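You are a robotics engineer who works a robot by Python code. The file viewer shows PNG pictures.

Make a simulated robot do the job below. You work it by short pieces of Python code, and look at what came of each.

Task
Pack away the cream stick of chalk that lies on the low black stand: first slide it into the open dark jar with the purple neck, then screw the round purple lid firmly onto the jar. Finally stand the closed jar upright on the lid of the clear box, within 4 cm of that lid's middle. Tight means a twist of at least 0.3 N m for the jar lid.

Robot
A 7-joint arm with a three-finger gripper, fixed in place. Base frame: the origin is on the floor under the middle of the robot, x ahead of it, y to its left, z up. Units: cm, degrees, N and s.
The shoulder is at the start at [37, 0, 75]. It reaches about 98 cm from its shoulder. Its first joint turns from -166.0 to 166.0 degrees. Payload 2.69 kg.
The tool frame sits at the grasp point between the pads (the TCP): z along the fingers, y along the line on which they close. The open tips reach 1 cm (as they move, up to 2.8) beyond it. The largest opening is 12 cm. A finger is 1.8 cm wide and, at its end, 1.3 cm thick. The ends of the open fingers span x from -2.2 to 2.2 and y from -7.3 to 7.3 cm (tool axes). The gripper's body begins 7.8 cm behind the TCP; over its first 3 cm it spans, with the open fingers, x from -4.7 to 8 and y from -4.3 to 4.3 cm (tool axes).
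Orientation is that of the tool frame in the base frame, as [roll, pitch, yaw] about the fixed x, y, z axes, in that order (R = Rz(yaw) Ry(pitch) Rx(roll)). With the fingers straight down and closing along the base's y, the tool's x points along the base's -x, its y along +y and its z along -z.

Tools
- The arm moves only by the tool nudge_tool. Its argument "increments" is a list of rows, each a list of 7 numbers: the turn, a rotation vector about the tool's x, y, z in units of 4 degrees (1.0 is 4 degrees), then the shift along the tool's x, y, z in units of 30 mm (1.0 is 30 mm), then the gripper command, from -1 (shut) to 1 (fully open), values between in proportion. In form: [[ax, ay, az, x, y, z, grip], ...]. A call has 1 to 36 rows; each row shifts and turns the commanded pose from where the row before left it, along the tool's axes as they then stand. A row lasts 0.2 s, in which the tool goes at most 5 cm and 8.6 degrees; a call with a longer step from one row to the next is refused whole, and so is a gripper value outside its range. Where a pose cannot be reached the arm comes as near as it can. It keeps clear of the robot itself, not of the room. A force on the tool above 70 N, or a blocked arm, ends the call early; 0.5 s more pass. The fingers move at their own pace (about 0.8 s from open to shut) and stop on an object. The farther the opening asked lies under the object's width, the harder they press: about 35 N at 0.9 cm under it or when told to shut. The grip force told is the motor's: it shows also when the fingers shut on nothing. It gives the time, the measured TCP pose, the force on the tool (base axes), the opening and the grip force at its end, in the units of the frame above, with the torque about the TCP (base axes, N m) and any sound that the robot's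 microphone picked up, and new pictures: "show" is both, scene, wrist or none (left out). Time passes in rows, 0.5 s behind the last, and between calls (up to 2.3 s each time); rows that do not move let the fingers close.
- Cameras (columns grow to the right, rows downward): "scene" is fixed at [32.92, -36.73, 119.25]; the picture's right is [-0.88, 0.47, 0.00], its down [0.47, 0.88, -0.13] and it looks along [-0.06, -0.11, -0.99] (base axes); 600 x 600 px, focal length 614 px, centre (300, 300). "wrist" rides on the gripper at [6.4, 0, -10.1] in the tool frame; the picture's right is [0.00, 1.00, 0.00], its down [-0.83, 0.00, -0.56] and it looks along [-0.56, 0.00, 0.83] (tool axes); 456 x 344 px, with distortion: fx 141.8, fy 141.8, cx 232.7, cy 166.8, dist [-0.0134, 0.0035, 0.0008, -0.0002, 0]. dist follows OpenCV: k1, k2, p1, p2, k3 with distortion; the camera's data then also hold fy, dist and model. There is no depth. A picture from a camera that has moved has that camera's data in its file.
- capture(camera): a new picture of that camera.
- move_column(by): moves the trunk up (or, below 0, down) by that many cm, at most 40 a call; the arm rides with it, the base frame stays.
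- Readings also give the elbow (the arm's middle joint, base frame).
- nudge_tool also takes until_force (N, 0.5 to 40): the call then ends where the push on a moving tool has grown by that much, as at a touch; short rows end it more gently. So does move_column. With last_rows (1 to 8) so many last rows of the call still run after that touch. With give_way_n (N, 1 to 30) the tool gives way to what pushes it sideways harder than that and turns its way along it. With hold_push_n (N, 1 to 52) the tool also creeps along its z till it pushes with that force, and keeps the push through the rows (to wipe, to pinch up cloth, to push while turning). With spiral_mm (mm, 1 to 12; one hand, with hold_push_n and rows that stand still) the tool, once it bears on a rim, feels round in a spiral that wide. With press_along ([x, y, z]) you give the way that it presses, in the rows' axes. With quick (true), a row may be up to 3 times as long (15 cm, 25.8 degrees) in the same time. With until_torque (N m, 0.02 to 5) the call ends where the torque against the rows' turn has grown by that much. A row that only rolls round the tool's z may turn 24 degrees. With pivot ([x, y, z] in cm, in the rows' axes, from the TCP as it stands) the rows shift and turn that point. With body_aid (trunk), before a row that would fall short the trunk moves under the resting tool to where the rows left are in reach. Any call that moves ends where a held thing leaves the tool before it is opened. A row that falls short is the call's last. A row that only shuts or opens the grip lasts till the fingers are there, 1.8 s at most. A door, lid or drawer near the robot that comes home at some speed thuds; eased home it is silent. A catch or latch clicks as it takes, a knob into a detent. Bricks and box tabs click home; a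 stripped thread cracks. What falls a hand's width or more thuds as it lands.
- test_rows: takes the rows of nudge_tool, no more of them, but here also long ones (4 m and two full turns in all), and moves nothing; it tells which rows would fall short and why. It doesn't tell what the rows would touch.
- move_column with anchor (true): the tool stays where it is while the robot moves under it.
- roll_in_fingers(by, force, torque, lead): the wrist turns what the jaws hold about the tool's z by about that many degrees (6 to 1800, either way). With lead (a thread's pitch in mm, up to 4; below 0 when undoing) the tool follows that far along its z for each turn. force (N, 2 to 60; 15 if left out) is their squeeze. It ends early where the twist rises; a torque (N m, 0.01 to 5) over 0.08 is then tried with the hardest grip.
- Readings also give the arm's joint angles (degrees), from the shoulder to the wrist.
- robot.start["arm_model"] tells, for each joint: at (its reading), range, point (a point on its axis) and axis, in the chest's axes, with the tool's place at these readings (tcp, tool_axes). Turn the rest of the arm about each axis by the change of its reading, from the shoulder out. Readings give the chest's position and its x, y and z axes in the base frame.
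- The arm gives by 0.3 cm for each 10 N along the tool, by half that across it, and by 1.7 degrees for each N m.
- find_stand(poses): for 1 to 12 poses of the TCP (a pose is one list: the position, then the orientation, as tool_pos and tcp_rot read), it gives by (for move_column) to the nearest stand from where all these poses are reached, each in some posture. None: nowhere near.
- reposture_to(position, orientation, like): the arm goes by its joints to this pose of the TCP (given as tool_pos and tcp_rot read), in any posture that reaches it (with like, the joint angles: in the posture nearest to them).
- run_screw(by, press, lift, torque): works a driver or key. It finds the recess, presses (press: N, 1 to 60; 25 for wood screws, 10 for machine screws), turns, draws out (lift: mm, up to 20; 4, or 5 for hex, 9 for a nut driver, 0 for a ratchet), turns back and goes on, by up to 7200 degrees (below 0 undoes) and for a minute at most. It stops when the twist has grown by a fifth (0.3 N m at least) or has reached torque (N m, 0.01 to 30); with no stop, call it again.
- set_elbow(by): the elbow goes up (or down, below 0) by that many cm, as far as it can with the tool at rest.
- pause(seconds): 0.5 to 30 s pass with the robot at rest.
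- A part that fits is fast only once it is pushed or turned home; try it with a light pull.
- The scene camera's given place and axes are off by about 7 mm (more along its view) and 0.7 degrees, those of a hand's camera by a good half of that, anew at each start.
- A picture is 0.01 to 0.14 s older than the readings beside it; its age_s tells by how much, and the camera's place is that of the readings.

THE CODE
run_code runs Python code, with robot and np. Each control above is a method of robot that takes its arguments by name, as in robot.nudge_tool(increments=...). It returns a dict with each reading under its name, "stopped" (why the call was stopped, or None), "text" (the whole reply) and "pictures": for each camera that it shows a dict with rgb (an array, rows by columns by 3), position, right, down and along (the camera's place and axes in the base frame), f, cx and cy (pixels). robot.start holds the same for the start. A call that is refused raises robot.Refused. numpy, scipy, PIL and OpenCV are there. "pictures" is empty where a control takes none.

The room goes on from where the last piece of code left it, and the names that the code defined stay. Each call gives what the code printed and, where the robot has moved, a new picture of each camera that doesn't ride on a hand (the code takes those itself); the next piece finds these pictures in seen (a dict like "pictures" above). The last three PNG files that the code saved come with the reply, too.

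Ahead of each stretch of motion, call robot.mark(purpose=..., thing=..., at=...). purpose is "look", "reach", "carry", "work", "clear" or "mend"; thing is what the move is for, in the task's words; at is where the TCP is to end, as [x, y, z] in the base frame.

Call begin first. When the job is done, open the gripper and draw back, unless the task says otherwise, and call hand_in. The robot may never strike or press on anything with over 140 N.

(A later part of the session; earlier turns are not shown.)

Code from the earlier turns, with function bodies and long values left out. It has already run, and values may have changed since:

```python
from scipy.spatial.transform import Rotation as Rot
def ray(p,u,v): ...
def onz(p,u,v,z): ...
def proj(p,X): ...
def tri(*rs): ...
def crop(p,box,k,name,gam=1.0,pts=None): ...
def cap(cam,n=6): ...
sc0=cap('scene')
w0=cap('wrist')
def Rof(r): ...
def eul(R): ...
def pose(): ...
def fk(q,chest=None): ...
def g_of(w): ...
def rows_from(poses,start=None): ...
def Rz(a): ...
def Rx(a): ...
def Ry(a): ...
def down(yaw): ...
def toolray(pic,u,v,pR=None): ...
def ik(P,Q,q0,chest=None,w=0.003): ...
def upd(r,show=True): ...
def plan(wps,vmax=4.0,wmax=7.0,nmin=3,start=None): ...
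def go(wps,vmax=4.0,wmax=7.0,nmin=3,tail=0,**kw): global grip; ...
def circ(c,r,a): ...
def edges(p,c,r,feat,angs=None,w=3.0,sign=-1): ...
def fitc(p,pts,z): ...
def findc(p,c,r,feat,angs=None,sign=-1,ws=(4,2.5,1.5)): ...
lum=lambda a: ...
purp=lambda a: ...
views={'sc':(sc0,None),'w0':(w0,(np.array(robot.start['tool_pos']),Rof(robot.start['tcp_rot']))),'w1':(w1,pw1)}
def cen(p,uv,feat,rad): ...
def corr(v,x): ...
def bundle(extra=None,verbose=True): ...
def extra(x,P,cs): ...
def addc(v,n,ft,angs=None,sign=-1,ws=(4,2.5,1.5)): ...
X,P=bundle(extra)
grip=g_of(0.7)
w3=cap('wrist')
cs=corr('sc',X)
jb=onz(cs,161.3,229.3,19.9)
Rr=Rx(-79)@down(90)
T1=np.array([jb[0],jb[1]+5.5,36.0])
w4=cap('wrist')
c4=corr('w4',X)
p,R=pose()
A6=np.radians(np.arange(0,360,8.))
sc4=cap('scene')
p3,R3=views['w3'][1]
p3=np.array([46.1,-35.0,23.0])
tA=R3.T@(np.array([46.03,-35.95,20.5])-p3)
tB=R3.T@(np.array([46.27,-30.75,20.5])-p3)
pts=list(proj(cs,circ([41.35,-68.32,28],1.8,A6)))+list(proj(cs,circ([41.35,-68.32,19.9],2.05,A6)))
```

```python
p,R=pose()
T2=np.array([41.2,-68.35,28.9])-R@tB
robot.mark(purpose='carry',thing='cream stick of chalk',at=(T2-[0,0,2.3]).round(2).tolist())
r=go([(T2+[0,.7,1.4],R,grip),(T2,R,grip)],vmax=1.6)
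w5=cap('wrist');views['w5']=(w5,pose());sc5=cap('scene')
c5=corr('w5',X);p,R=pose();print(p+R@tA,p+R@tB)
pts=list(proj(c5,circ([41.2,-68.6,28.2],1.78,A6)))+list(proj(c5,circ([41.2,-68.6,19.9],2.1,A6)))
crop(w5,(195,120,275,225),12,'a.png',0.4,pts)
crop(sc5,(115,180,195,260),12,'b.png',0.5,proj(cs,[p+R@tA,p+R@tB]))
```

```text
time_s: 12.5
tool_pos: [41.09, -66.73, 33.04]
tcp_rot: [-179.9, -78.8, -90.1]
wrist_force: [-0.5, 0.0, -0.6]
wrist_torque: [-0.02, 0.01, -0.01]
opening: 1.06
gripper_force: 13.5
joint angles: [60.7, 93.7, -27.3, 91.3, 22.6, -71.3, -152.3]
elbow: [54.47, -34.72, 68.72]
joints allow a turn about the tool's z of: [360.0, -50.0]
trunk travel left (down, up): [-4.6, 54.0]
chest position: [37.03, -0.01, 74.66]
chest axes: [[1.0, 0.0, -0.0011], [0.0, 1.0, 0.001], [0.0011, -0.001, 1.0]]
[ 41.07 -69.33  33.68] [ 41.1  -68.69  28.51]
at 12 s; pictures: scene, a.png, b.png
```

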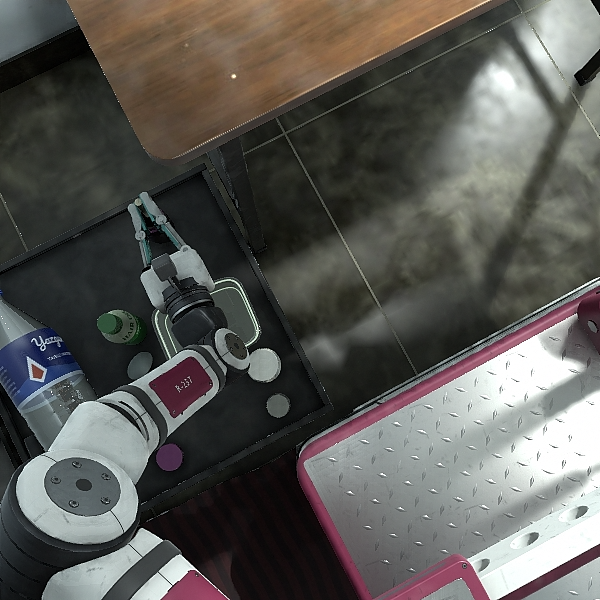

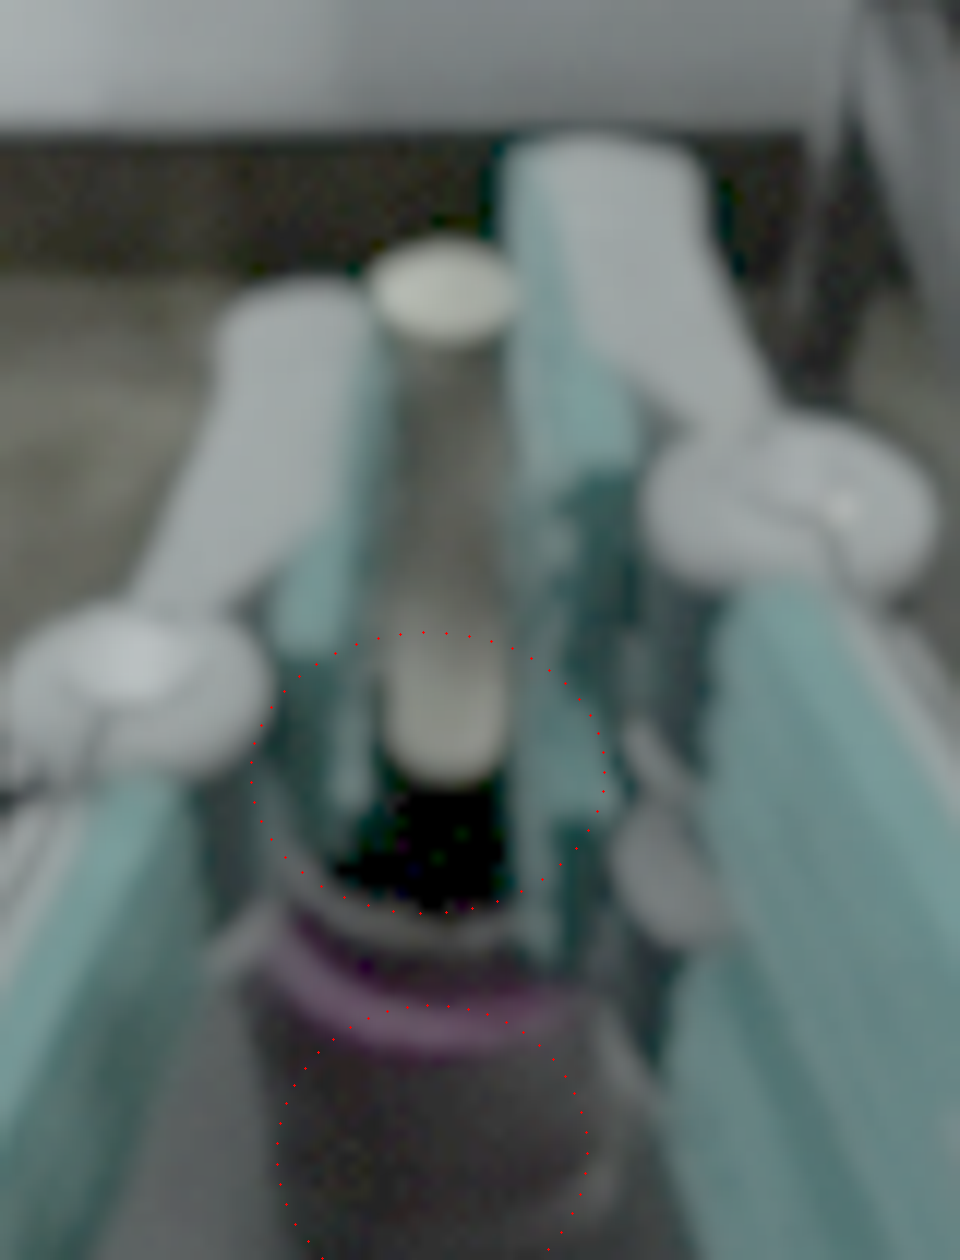

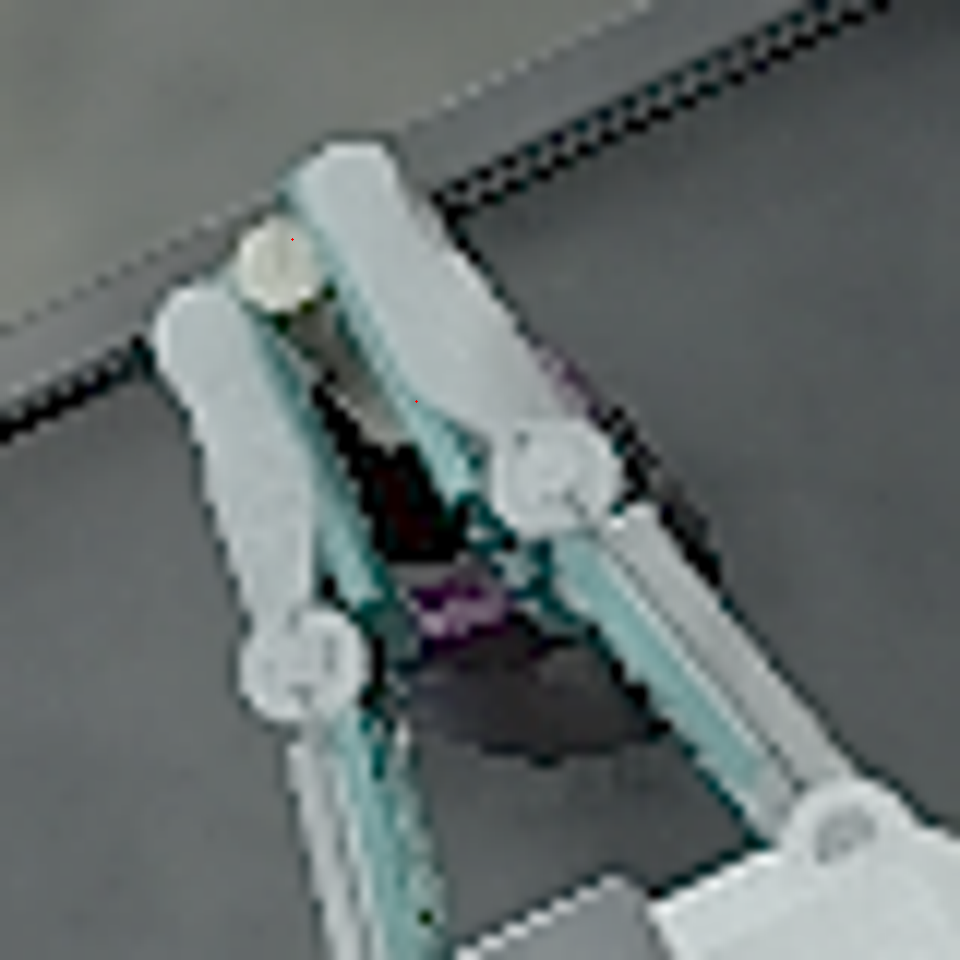

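```python
r=robot.capture(camera='wrist');print({k:v for k,v in r.items() if k!='pictures'})
camT=np.array([6.4,0,-10.1])
p0,Rs0=views['w0'][1]
Bt=Rs0.T@np.stack([w0[t] for t in('right','down','along')],1);ct=Rs0.T@(w0['position']-p0);print(Bt,ct)
def picpose(w):
    R=np.stack([w[t] for t in('right','down','along')],1)@Bt.T;R=Rot.from_matrix(R).as_matrix();return w['position']-R@ct,R
for v in ('w1','w2','w3','w4','w5'):
    pp,RR=picpose(views[v][0]);print(v,pp,eul(RR),views[v][1][0],eul(views[v][1][1]))
for z in (27.4,27.8,28.2,28.6):
    print(z,onz(cs,130+393/20-.5,197+407/20-.5,z),onz(c4,195+455/12-.5,120+810/12-.5,z)-[0,1.78,0],onz(c5,195+440/12-.5,120+950/12-.5,z)-[0,1.78,0])
pts=list(proj(c5,circ([41.2,-68.3,28.0],1.78,A6)))+list(proj(c5,circ([41.2,-68.3,19.9],2.1,A6)))
crop(w5,(195,160,275,255),12,'a.png',0.4,pts)
print(onz(c4,195+455/12-.5,120+1140/12-.5,19.9))
```

```text
{'stopped': None, 'text': 'taken', 'taken': ''}
[[ 0.   -0.83 -0.55]
 [ 1.    0.    0.  ]
 [ 0.   -0.55  0.83]] [  6.43   0.09 -10.07]
w1 [ 46.59 -35.05  29.58] [-179.96   -0.08  -95.16] [ 46.46 -35.03  29.54] [-179.9   -0.2  -95.2]
w2 [ 46.16 -34.93  23.4 ] [179.79   4.25 -92.38] [ 46.13 -35.12  23.46] [179.8   4.1 -92.4]
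w3 [ 46.05 -34.91  23.03] [179.67   4.29 -92.34] [ 46.06 -34.99  23.06] [179.7   4.1 -92.4]
w4 [ 41.49 -62.83  36.27] [179.83 -78.89 -89.95] [ 41.39 -62.49  36.31] [179.8 -79.  -89.8]
w5 [ 41.06 -66.51  33.04] [179.56 -78.83 -89.59] [ 41.09 -66.73  33.04] [-179.9  -78.8  -90.1]
27.4 [ 41.47 -68.54  27.4 ] [ 41.33 -69.11  27.4 ] [ 41.08 -68.71  27.4 ]
27.8 [ 41.43 -68.4   27.8 ] [ 41.34 -68.81  27.8 ] [ 41.08 -68.46  27.8 ]
28.2 [ 41.39 -68.26  28.2 ] [ 41.34 -68.52  28.2 ] [ 41.08 -68.21  28.2 ]
28.6 [ 41.36 -68.12  28.6 ] [ 41.34 -68.22  28.6 ] [ 41.07 -67.96  28.6 ]
[ 41.31 -66.56  19.9 ]
at 12 s; pictures: a.png
```

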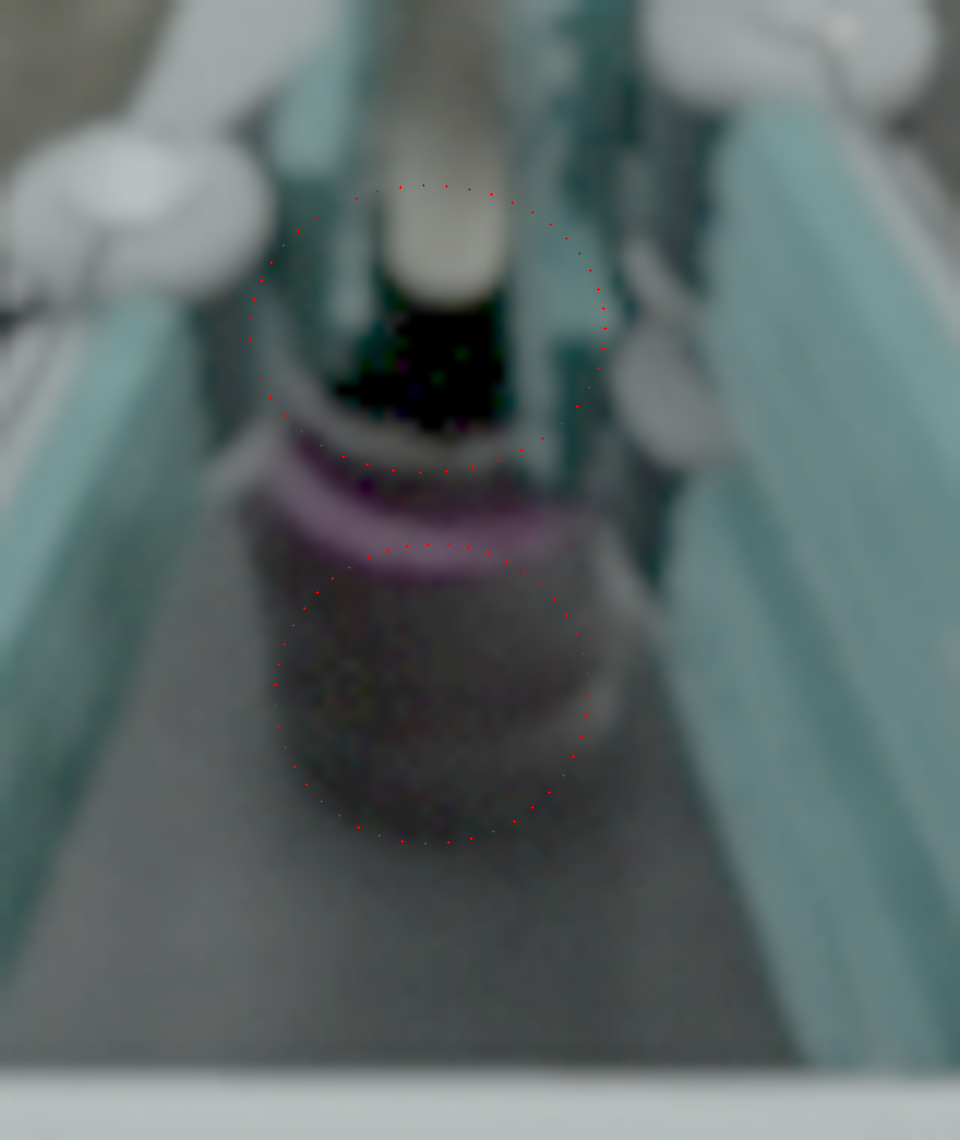

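```python
p,R=pose()
r=go([(p+[0.03,.35,-2.05],R,grip)],vmax=.45,until_force=2.5)
w6=cap('wrist');views['w6']=(w6,pose());sc6=cap('scene')
c6=corr('w6',X);p,R=pose();print(p+R@tA,p+R@tB)
pts=list(proj(c6,circ([41.15,-68.35,28.1],1.78,A6)))+list(proj(c6,circ([41.15,-68.35,19.9],2.1,A6)))
crop(w6,(195,125,275,230),12,'a.png',0.4,pts)
crop(sc6,(115,180,195,260),12,'b.png',0.5)
```

```text
time_s: 14.2
tool_pos: [41.19, -66.44, 31.04]
tcp_rot: [-180.0, -78.8, -90.0]
wrist_force: [0.4, 0.5, 0.1]
wrist_torque: [-0.04, 0.04, 0.02]
opening: 1.06
gripper_force: 13.9
joint angles: [60.8, 96.5, -26.9, 88.6, 24.0, -71.3, -152.8]
elbow: [54.3, -34.55, 66.79]
joints allow a turn about the tool's z of: [360.0, -50.0]
trunk travel left (down, up): [-4.6, 54.0]
chest position: [37.03, -0.01, 74.66]
chest axes: [[1.0, 0.0, -0.0011], [0.0, 1.0, 0.001], [0.0011, -0.001, 1.0]]
[ 41.17 -69.04  31.68] [ 41.2  -68.4   26.51]
at 14 s; pictures: scene, a.png, b.png
```

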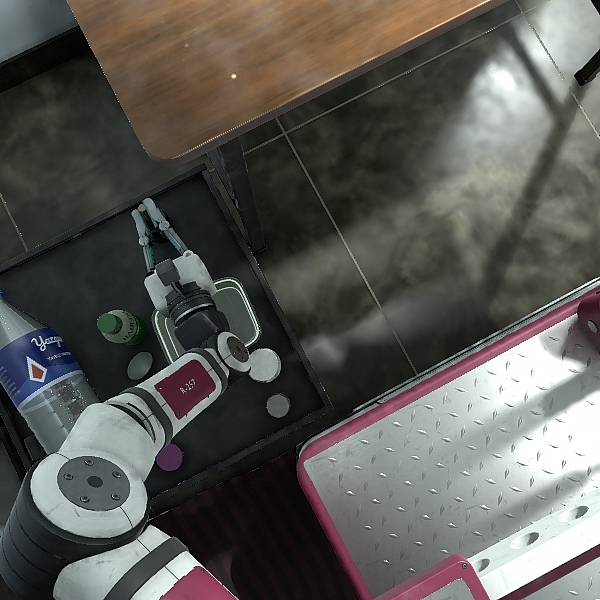

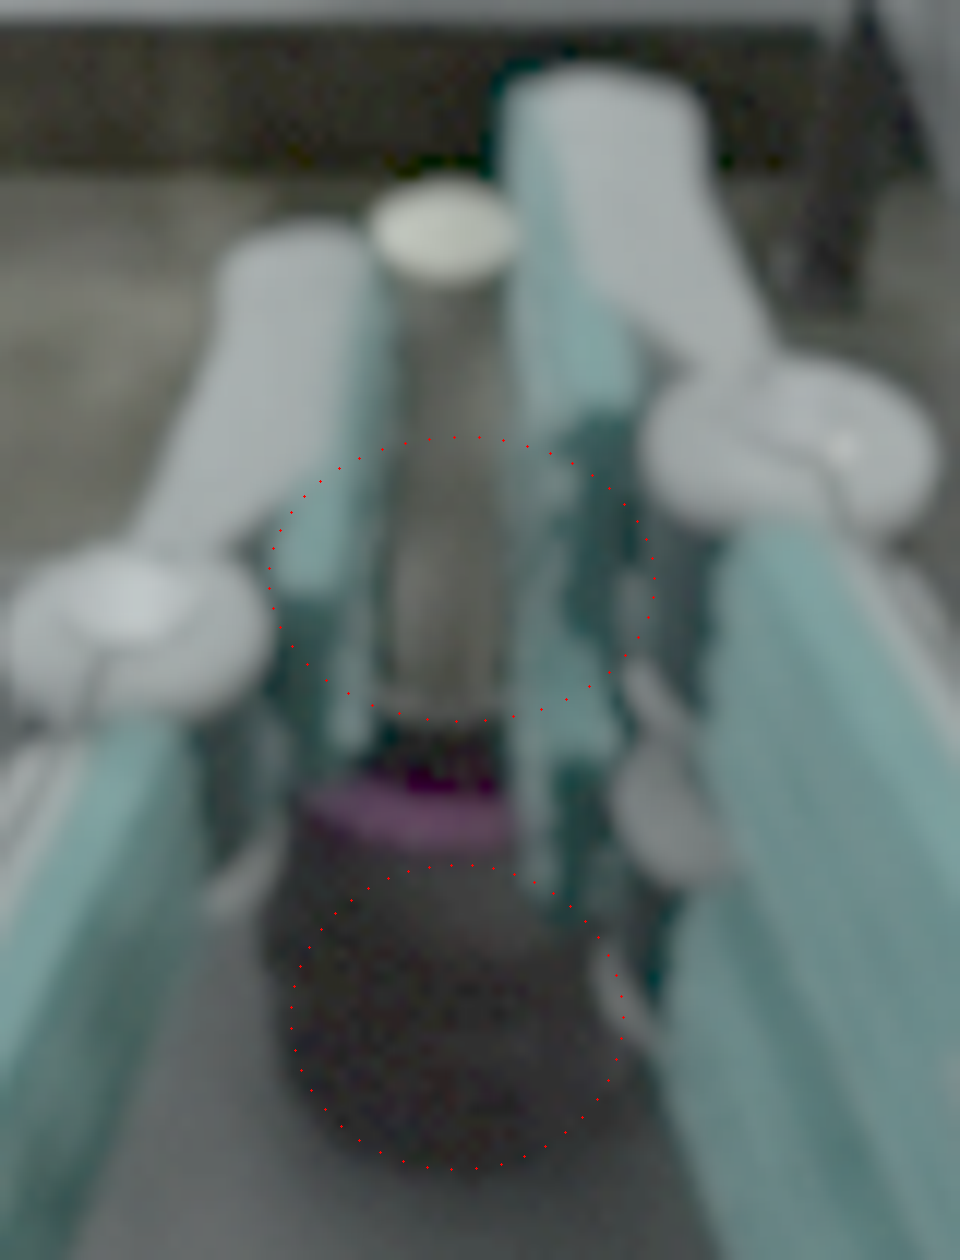

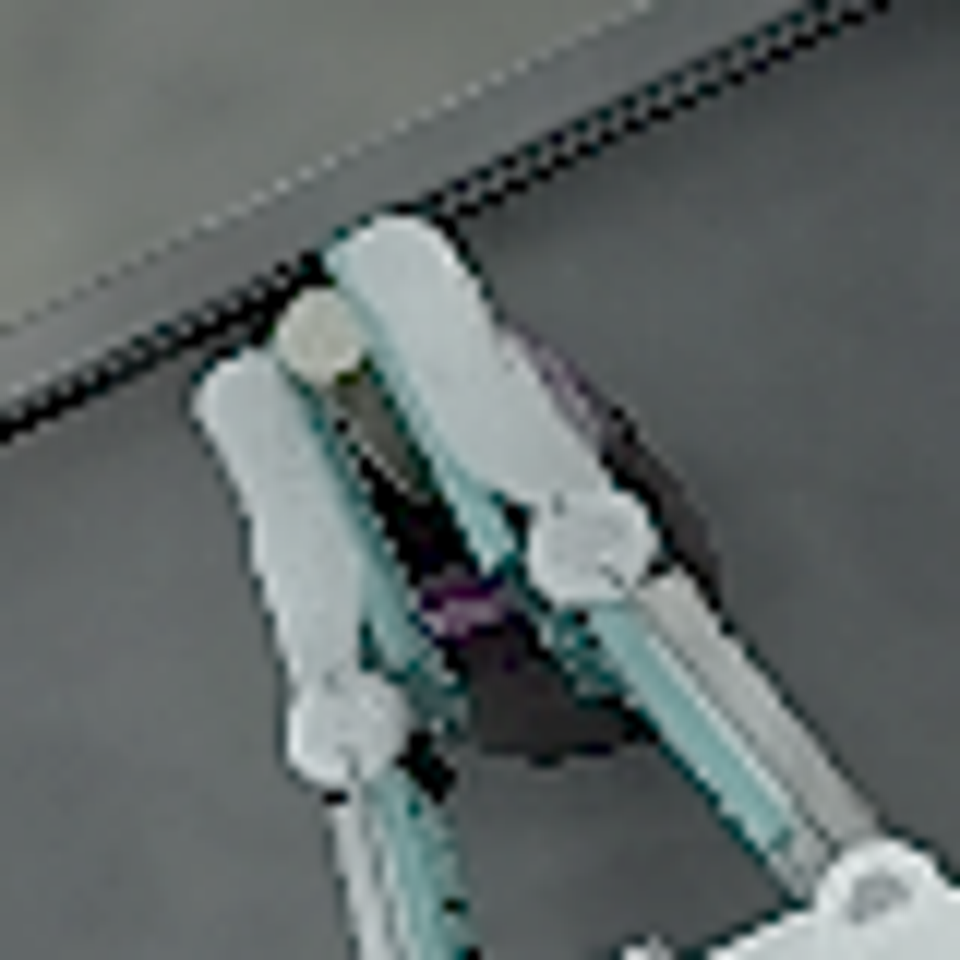

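```python
p,R=pose()
robot.mark(purpose='clear',thing='cream stick of chalk',at=p.round(2).tolist())
grip=g_of(4.2)
r=upd(robot.nudge_tool(increments=[[0,0,0,0,0,0,g_of(1.7)],[0,0,0,0,0,0,grip]]))
w7=cap('wrist');views['w7']=(w7,pose());sc7=cap('scene')
c7=corr('w7',X)
pts=list(proj(c7,circ([41.15,-68.35,28.1],1.78,A6)))+list(proj(c7,circ([41.15,-68.35,19.9],2.1,A6)))
crop(w7,(185,125,285,230),12,'a.png',0.4,pts)
crop(sc7,(115,180,195,260),12,'b.png',0.5)
```

```text
time_s: 15.1
tool_pos: [41.2, -66.48, 31.03]
tcp_rot: [-179.2, -79.0, -90.8]
wrist_force: [-0.8, -0.2, 0.0]
mean force: [0.05, -0.02, -0.25]
wrist_torque: [-0.03, -0.01, 0.03]
opening: 4.2
gripper_force: 0.0
joint angles: [60.8, 96.5, -26.9, 88.5, 24.0, -71.3, -152.6]
elbow: [54.12, -34.51, 67.18]
joints allow a turn about the tool's z of: [360.0, -50.0]
trunk travel left (down, up): [-4.6, 54.0]
chest position: [37.03, -0.01, 74.66]
chest axes: [[1.0, 0.0, -0.0011], [0.0, 1.0, 0.001], [0.0011, -0.001, 1.0]]
at 15 s; pictures: scene, a.png, b.png
```

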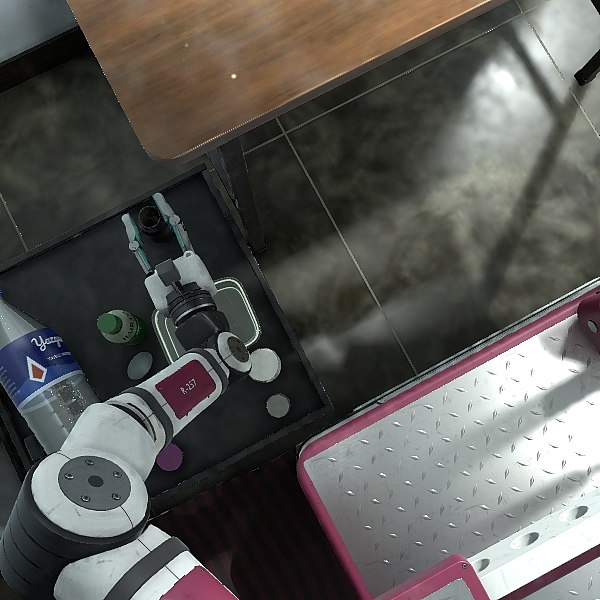

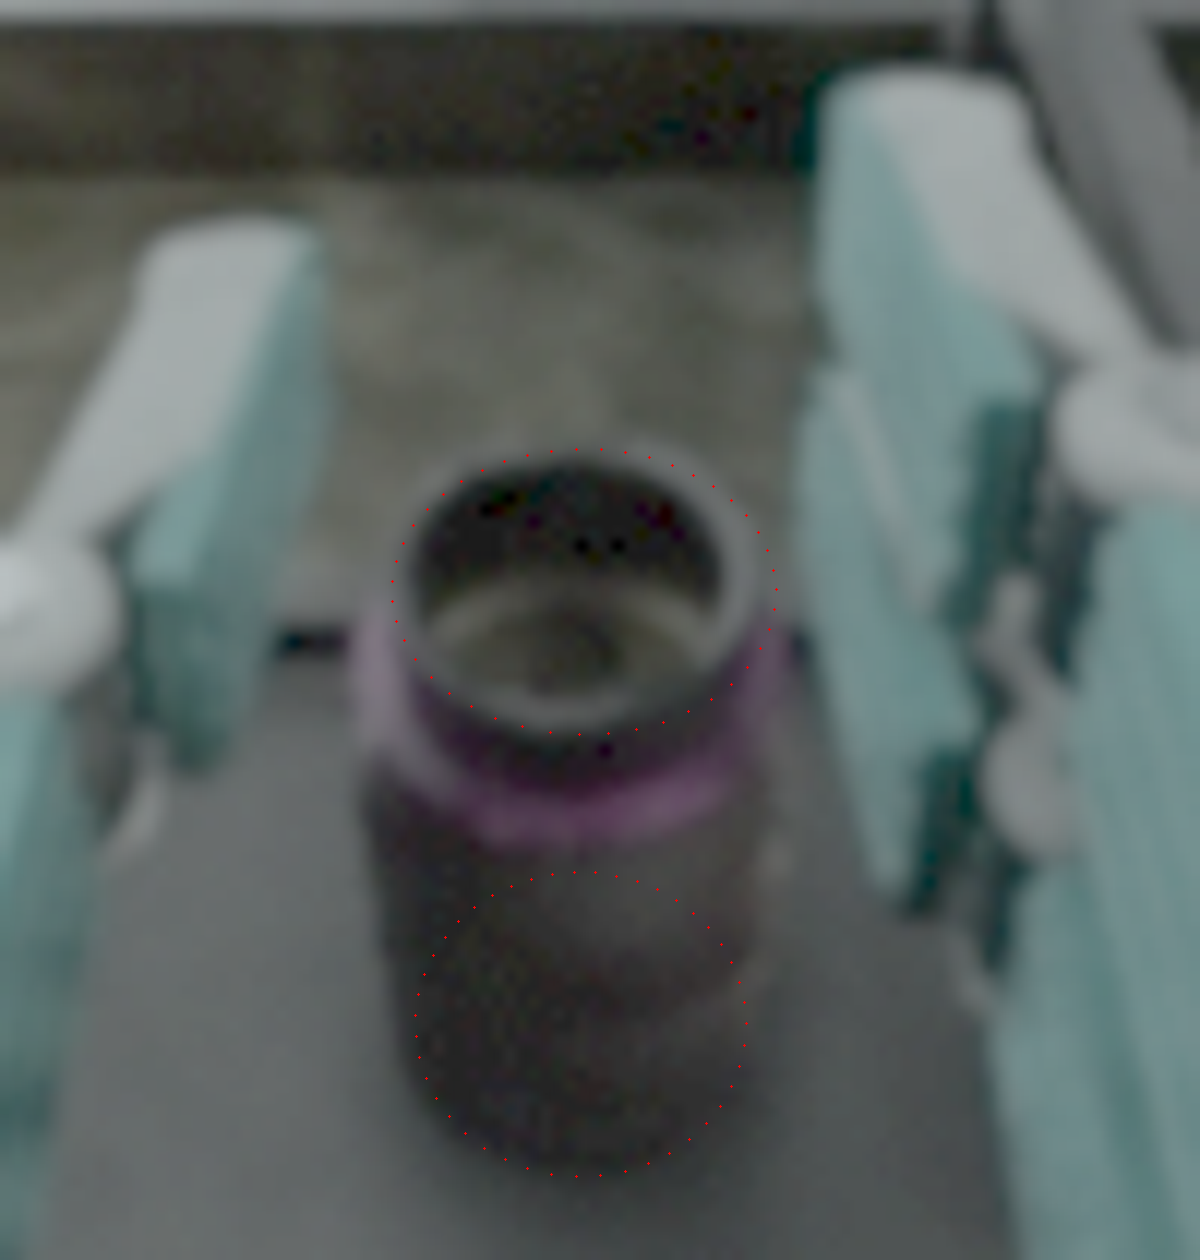

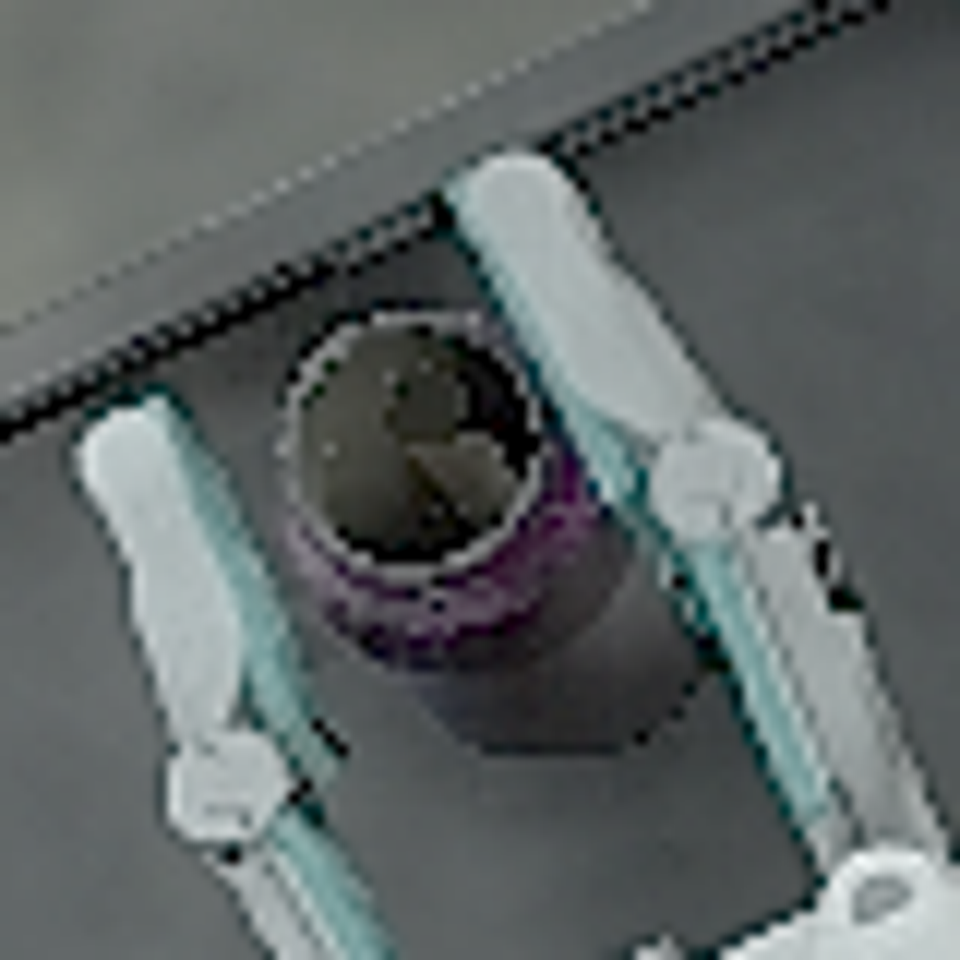

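```python
p,R=pose()
TL=np.array([56.1,-34.87,25.0])
robot.mark(purpose='reach',thing='round purple lid',at=[56.1,-34.87,22.85])
r=go([(p+[0,2.5,4],Rx(-76)@down(90),g_of(4.6)),([43.5,-47,36.5],Rx(-28)@down(88),g_of(6)),([54,-36.5,31.5],Rx(-3)@down(85),g_of(6)),(TL,down(85),g_of(6))])
w8=cap('wrist');views['w8']=(w8,pose());sc8=cap('scene')
c8=corr('w8',X)
pts=[]
for n in('lid','white','gray'): pts+=list(proj(c8,circ(P[n],P[n][3],A6)))
crop(w8,(70,0,456,240),4,'a.png',0.6,pts)
crop(sc8,(115,180,195,260),12,'b.png',0.5)
```

```text
time_s: 19.1
tool_pos: [55.98, -34.81, 25.01]
tcp_rot: [180.0, 0.2, -95.2]
wrist_force: [0.0, -0.9, -0.4]
wrist_torque: [-0.01, 0.0, 0.0]
opening: 6.06
gripper_force: 0.1
joint angles: [60.2, 71.7, -1.3, 112.7, -17.3, -4.6, -128.1]
elbow: [56.32, -33.64, 83.75]
joints allow a turn about the tool's z of: [360.0, -140.0]
trunk travel left (down, up): [-4.6, 54.0]
chest position: [36.96, -0.08, 74.87]
chest axes: [[1.0, 0.0001, -0.0012], [-0.0001, 1.0, 0.0008], [0.0012, -0.0008, 1.0]]
at 19 s; pictures: scene, a.png, b.png
```

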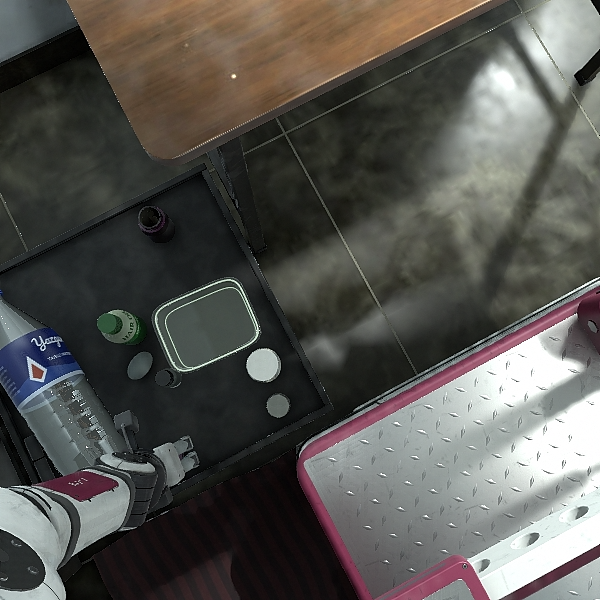

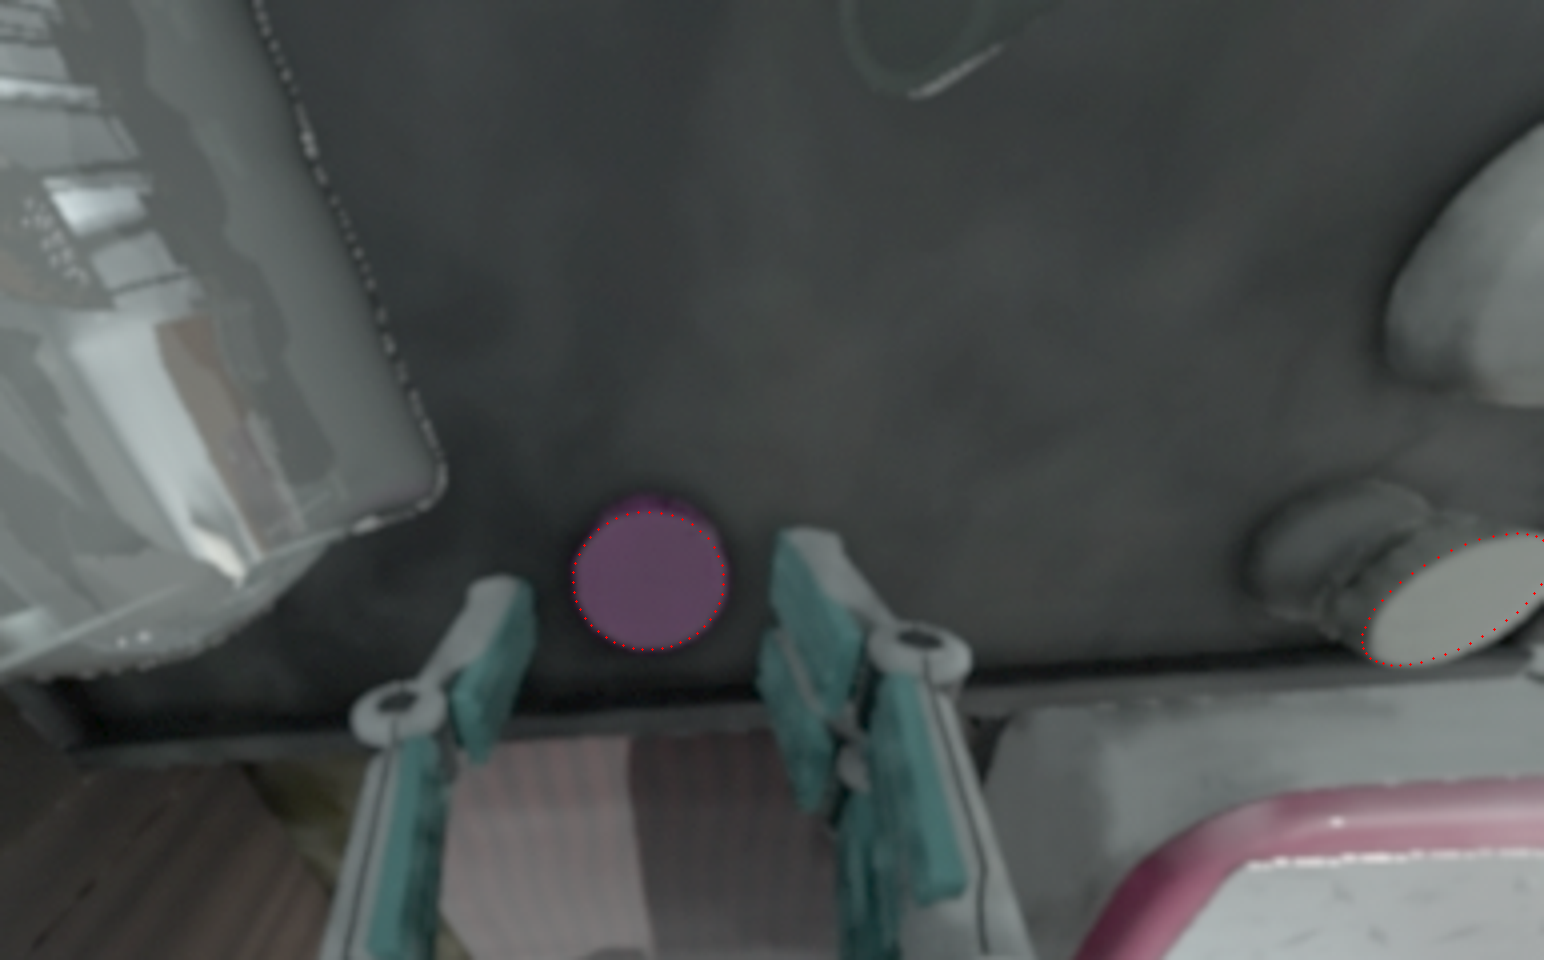

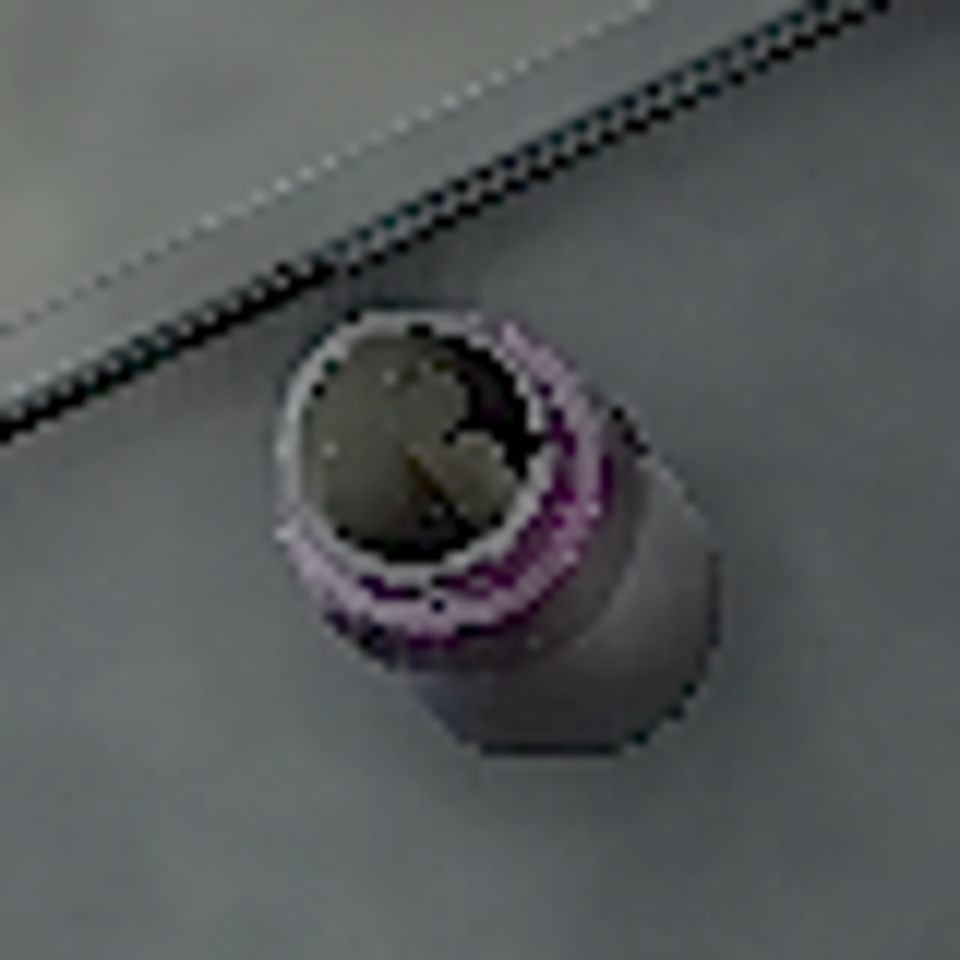

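```python
def toolcam(w):
    q=dict(w);a=np.arctan2(.5548,.8319)
    B=np.array([[0,1,0],[-np.cos(a),0,-np.sin(a)],[-np.sin(a),0,np.cos(a)]]).T
    d=X[6:12];B2=B@Rot.from_rotvec(np.radians(d[3:])).as_matrix()
    q['position']=np.array([6.43,0,-10.07])+B@d[:3];q['right'],q['down'],q['along']=B2.T;return q
t8=toolcam(w8)
for z in (3.8,4.0,4.2): print(findc(t8,np.array([0,0,z]),2.1,lum)[:3])
c,rr,sd,e=findc(t8,np.array([0,0,4.0]),2.1,lum)
p,R=pose()
if np.hypot(c[0],c[1])<.4:
    T=p+R@np.array([c[0],c[1],0]);T[2]=22.95
    r=go([(T,down(85),g_of(5.2))],vmax=.5,until_force=3)
    w9=cap('wrist');t9=toolcam(w9)
    for z in (1.7,1.9,2.1): print(findc(t9,np.array([0,0,z]),2.1,lum)[:3])
    crop(w9,(170,110,300,210),10,'a.png',0.55,proj(t9,circ([0,0,1.9],2.1,A6)))
```

```text
(array([0.22, 0.02, 3.8 ]), np.float64(2.045114888363656), np.float64(0.024988055256290838))
(array([0.13, 0.02, 4.  ]), np.float64(2.075497821790252), np.float64(0.02535129640743524))
(array([0.03, 0.02, 4.2 ]), np.float64(2.1050662100025637), np.float64(0.02502302359399701))
time_s: 20.5
tool_pos: [56.13, -34.87, 23.02]
tcp_rot: [179.7, -0.3, -94.7]
wrist_force: [0.1, 0.9, 0.2]
wrist_torque: [-0.03, 0.0, 0.05]
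opening: 5.24
gripper_force: 0.1
joint angles: [59.1, 74.6, -2.0, 110.4, -17.4, -5.4, -127.7]
elbow: [56.83, -33.42, 81.76]
joints allow a turn about the tool's z of: [360.0, -140.0]
trunk travel left (down, up): [-4.6, 54.0]
chest position: [36.96, -0.08, 74.87]
chest axes: [[1.0, 0.0, -0.0012], [0.0, 1.0, 0.0008], [0.0012, -0.0008, 1.0]]
(array([0.28, 0.05, 1.7 ]), np.float64(2.019548721467147), np.float64(0.016822474623070034))
(array([0.17, 0.05, 1.9 ]), np.float64(2.0534821060051445), np.float64(0.01691193979512781))
(array([0.06, 0.06, 2.1 ]), np.float64(2.088092376709327), np.float64(0.016830308700719426))
at 21 s; pictures: scene, a.png
```

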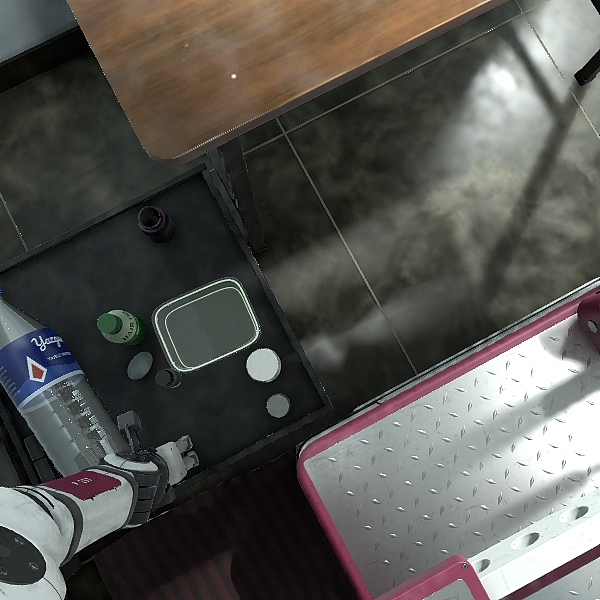

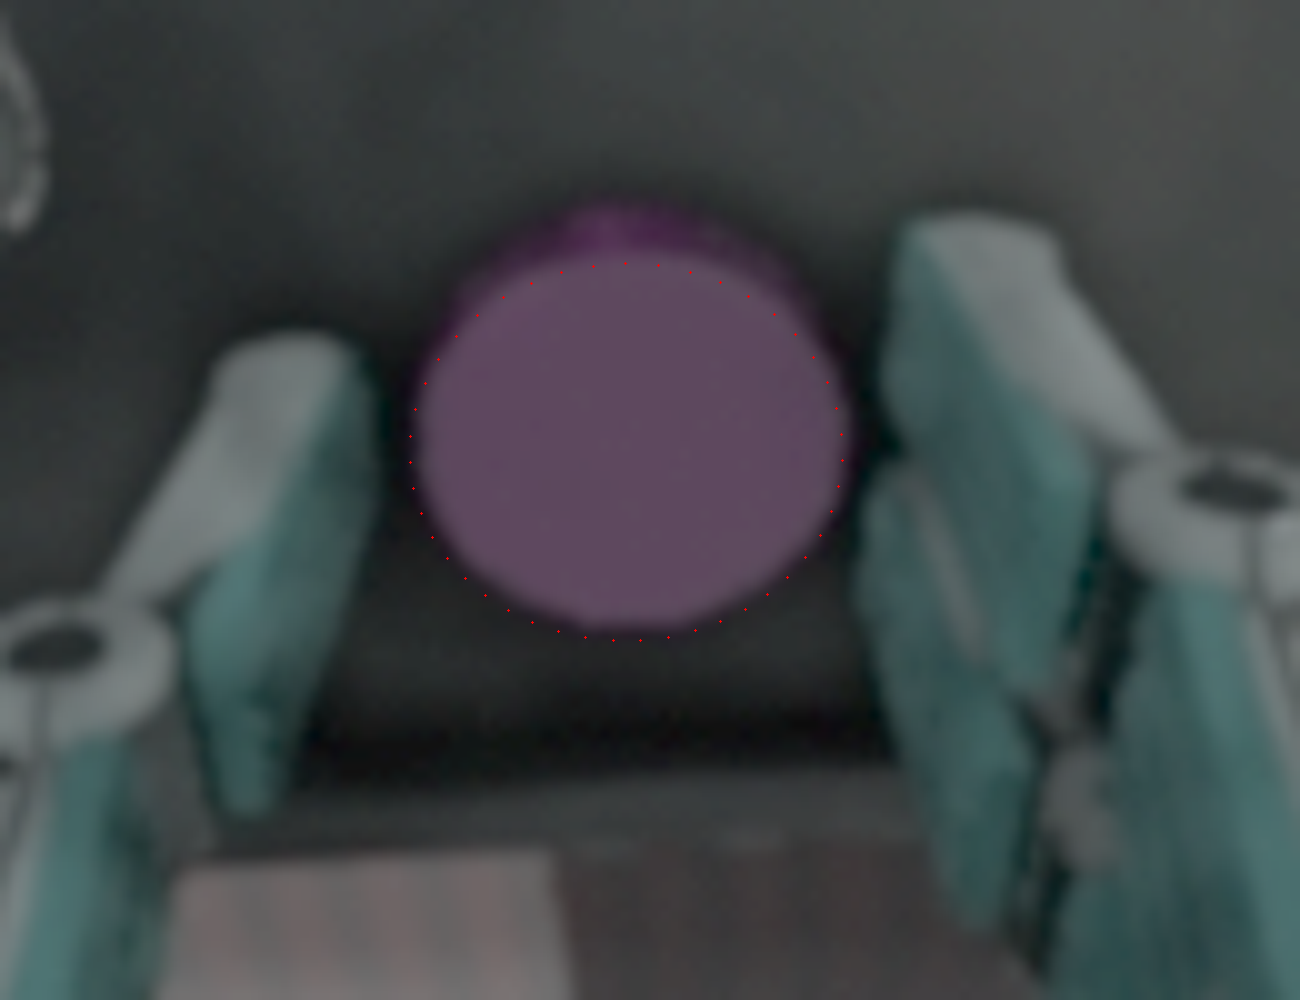

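```python
grip=-1.0
r=upd(robot.nudge_tool(increments=[[0,0,0,.17/3,.04/3,.06/3,g_of(5.0)],[0,0,0,0,0,0,g_of(4.4)],[0,0,0,0,0,0,-1]]))
w10=cap('wrist');t10=toolcam(w10);pg=pose();print(picpose(w10)[0],eul(picpose(w10)[1]))
for z in (1.5,1.7,1.9,2.1): print(findc(t10,np.array([0,0,z]),2.1,lambda a:a[...,0])[:3])
crop(w10,(170,110,300,210),10,'a.png',0.55,proj(t10,circ([0,0,1.8],2.05,A6)))
```

```text
time_s: 21.7
tool_pos: [56.0, -34.98, 22.98]
tcp_rot: [-179.9, -0.2, -94.7]
wrist_force: [0.1, 0.1, 0.6]
mean force: [-0.05, 0.19, -0.24]
wrist_torque: [-0.01, 0.01, -0.01]
opening: 4.06
gripper_force: 34.9
joint angles: [59.5, 74.7, -2.0, 110.4, -17.7, -5.7, -127.7]
elbow: [56.52, -33.79, 81.72]
joints allow a turn about the tool's z of: [360.0, -140.0]
trunk travel left (down, up): [-4.6, 54.0]
chest position: [36.96, -0.08, 74.87]
chest axes: [[1.0, 0.0, -0.0012], [0.0, 1.0, 0.0008], [0.0012, -0.0008, 1.0]]
[ 56.19 -34.96  23.07] [179.84  -0.29 -94.45]
(array([0.22, 0.01, 1.5 ]), np.float64(1.9942851615167716), np.float64(0.04013992025163666))
(array([0.1 , 0.01, 1.7 ]), np.float64(2.03019982913273), np.float64(0.0417935670417322))
(array([-0.01,  0.01,  1.9 ]), np.float64(2.063399823201084), np.float64(0.04255681472265378))
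(array([-0.13,  0.01,  2.1 ]), np.float64(2.0985394082791937), np.float64(0.04333006578825327))
at 22 s; pictures: scene, a.png
```

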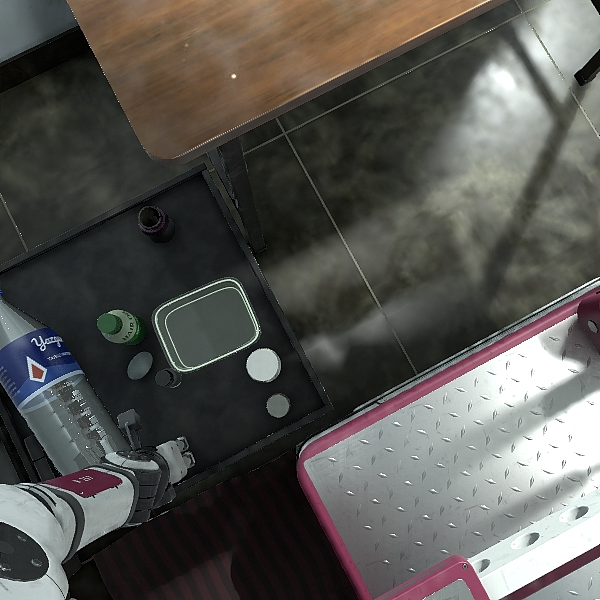

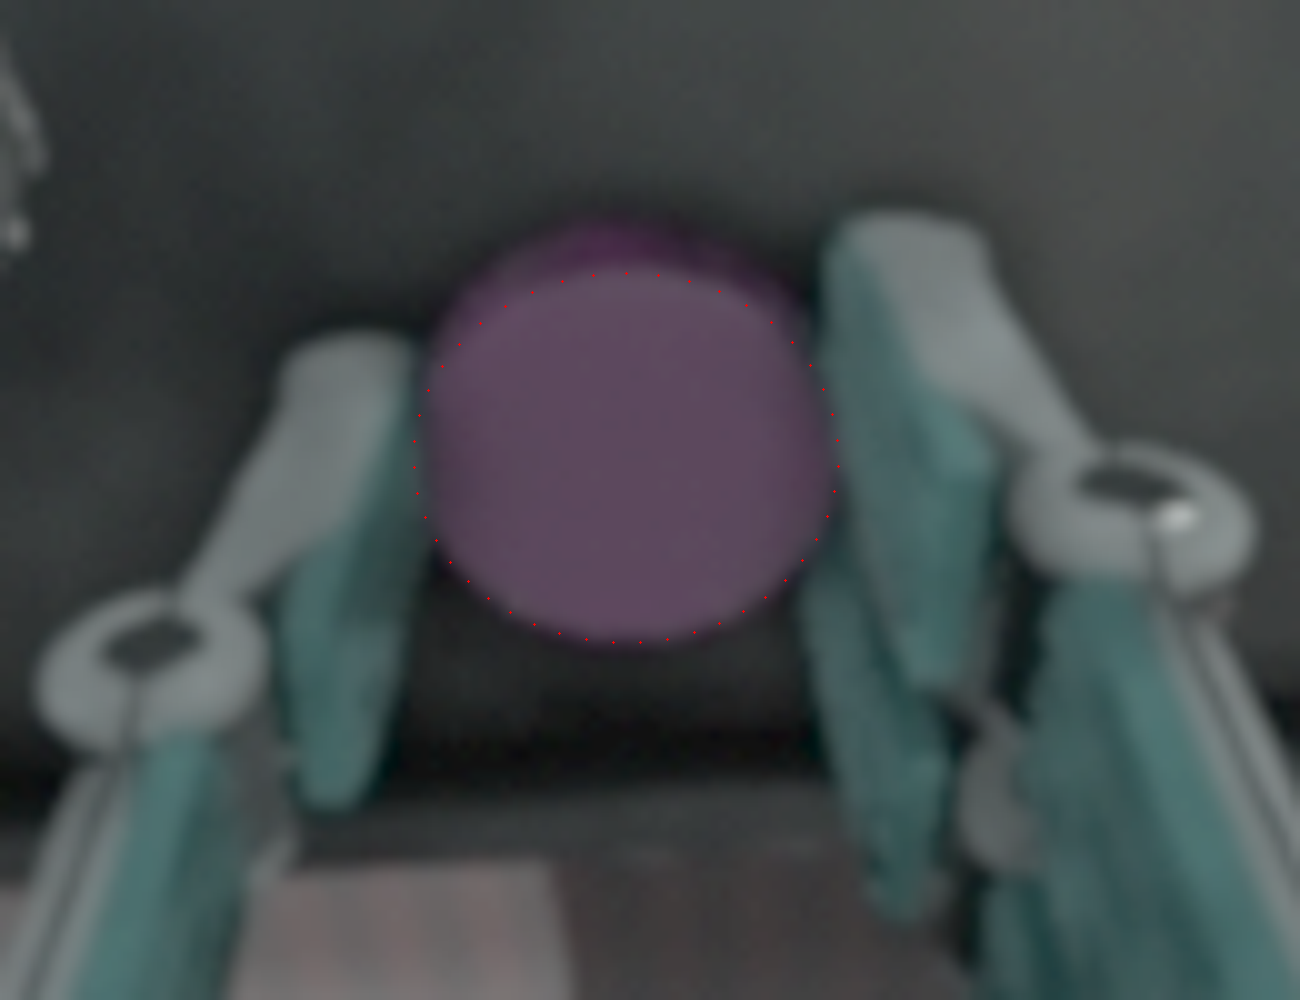

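```python
c,rr,sd,e=findc(c7,np.array([41.27,-68.4,28.1]),1.45,lum,np.arange(170,371,6.),sign=1);print(c,rr,sd)
p,R=pose()
J=np.array([41.25,-68.37,28.1])
robot.mark(purpose='carry',thing='round purple lid',at=[41.25,-68.37,30.3])
r=go([(p+[-.3,-.2,6],down(85),-1),([45,-44,35],down(80),-1),([41.6,-58,35],down(75),-1),([J[0],J[1],33.6],down(72),-1)])
w11=cap('wrist');views['w11']=(w11,pose());sc11=cap('scene');t11=toolcam(w11);print(picpose(w11)[0],eul(picpose(w11)[1]))
p,R=pose()
pts=list(proj(t11,circ([0,0,p[2]-28.1],1.75,A6)))+list(proj(t11,circ([0,0,p[2]-19.9],2.1,A6)))
crop(w11,(185,85,285,190),12,'a.png',0.45,pts)
crop(w11,(0,0,456,344),3,'b.png',0.55)
```

```text
[ 41.33 -68.52  28.1 ] 1.5018192875204674 0.02195450854509171
time_s: 25.5
tool_pos: [41.15, -68.38, 33.68]
tcp_rot: [-180.0, -0.5, -108.2]
wrist_force: [-0.3, 1.1, -0.1]
wrist_torque: [0.0, 0.01, 0.0]
opening: 4.06
gripper_force: 35.1
joint angles: [91.8, 81.9, 13.4, 49.4, -17.6, 49.9, -150.3]
elbow: [36.67, -39.39, 77.05]
joints allow a turn about the tool's z of: [350.0, -30.0]
trunk travel left (down, up): [-4.6, 54.0]
chest position: [36.94, -0.12, 74.85]
chest axes: [[1.0, 0.0, -0.001], [0.0, 1.0, 0.0013], [0.001, -0.0013, 1.0]]
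[ 41.34 -68.3   33.84] [ 179.79   -0.24 -108.16]
at 25 s; pictures: scene, a.png, b.png
```

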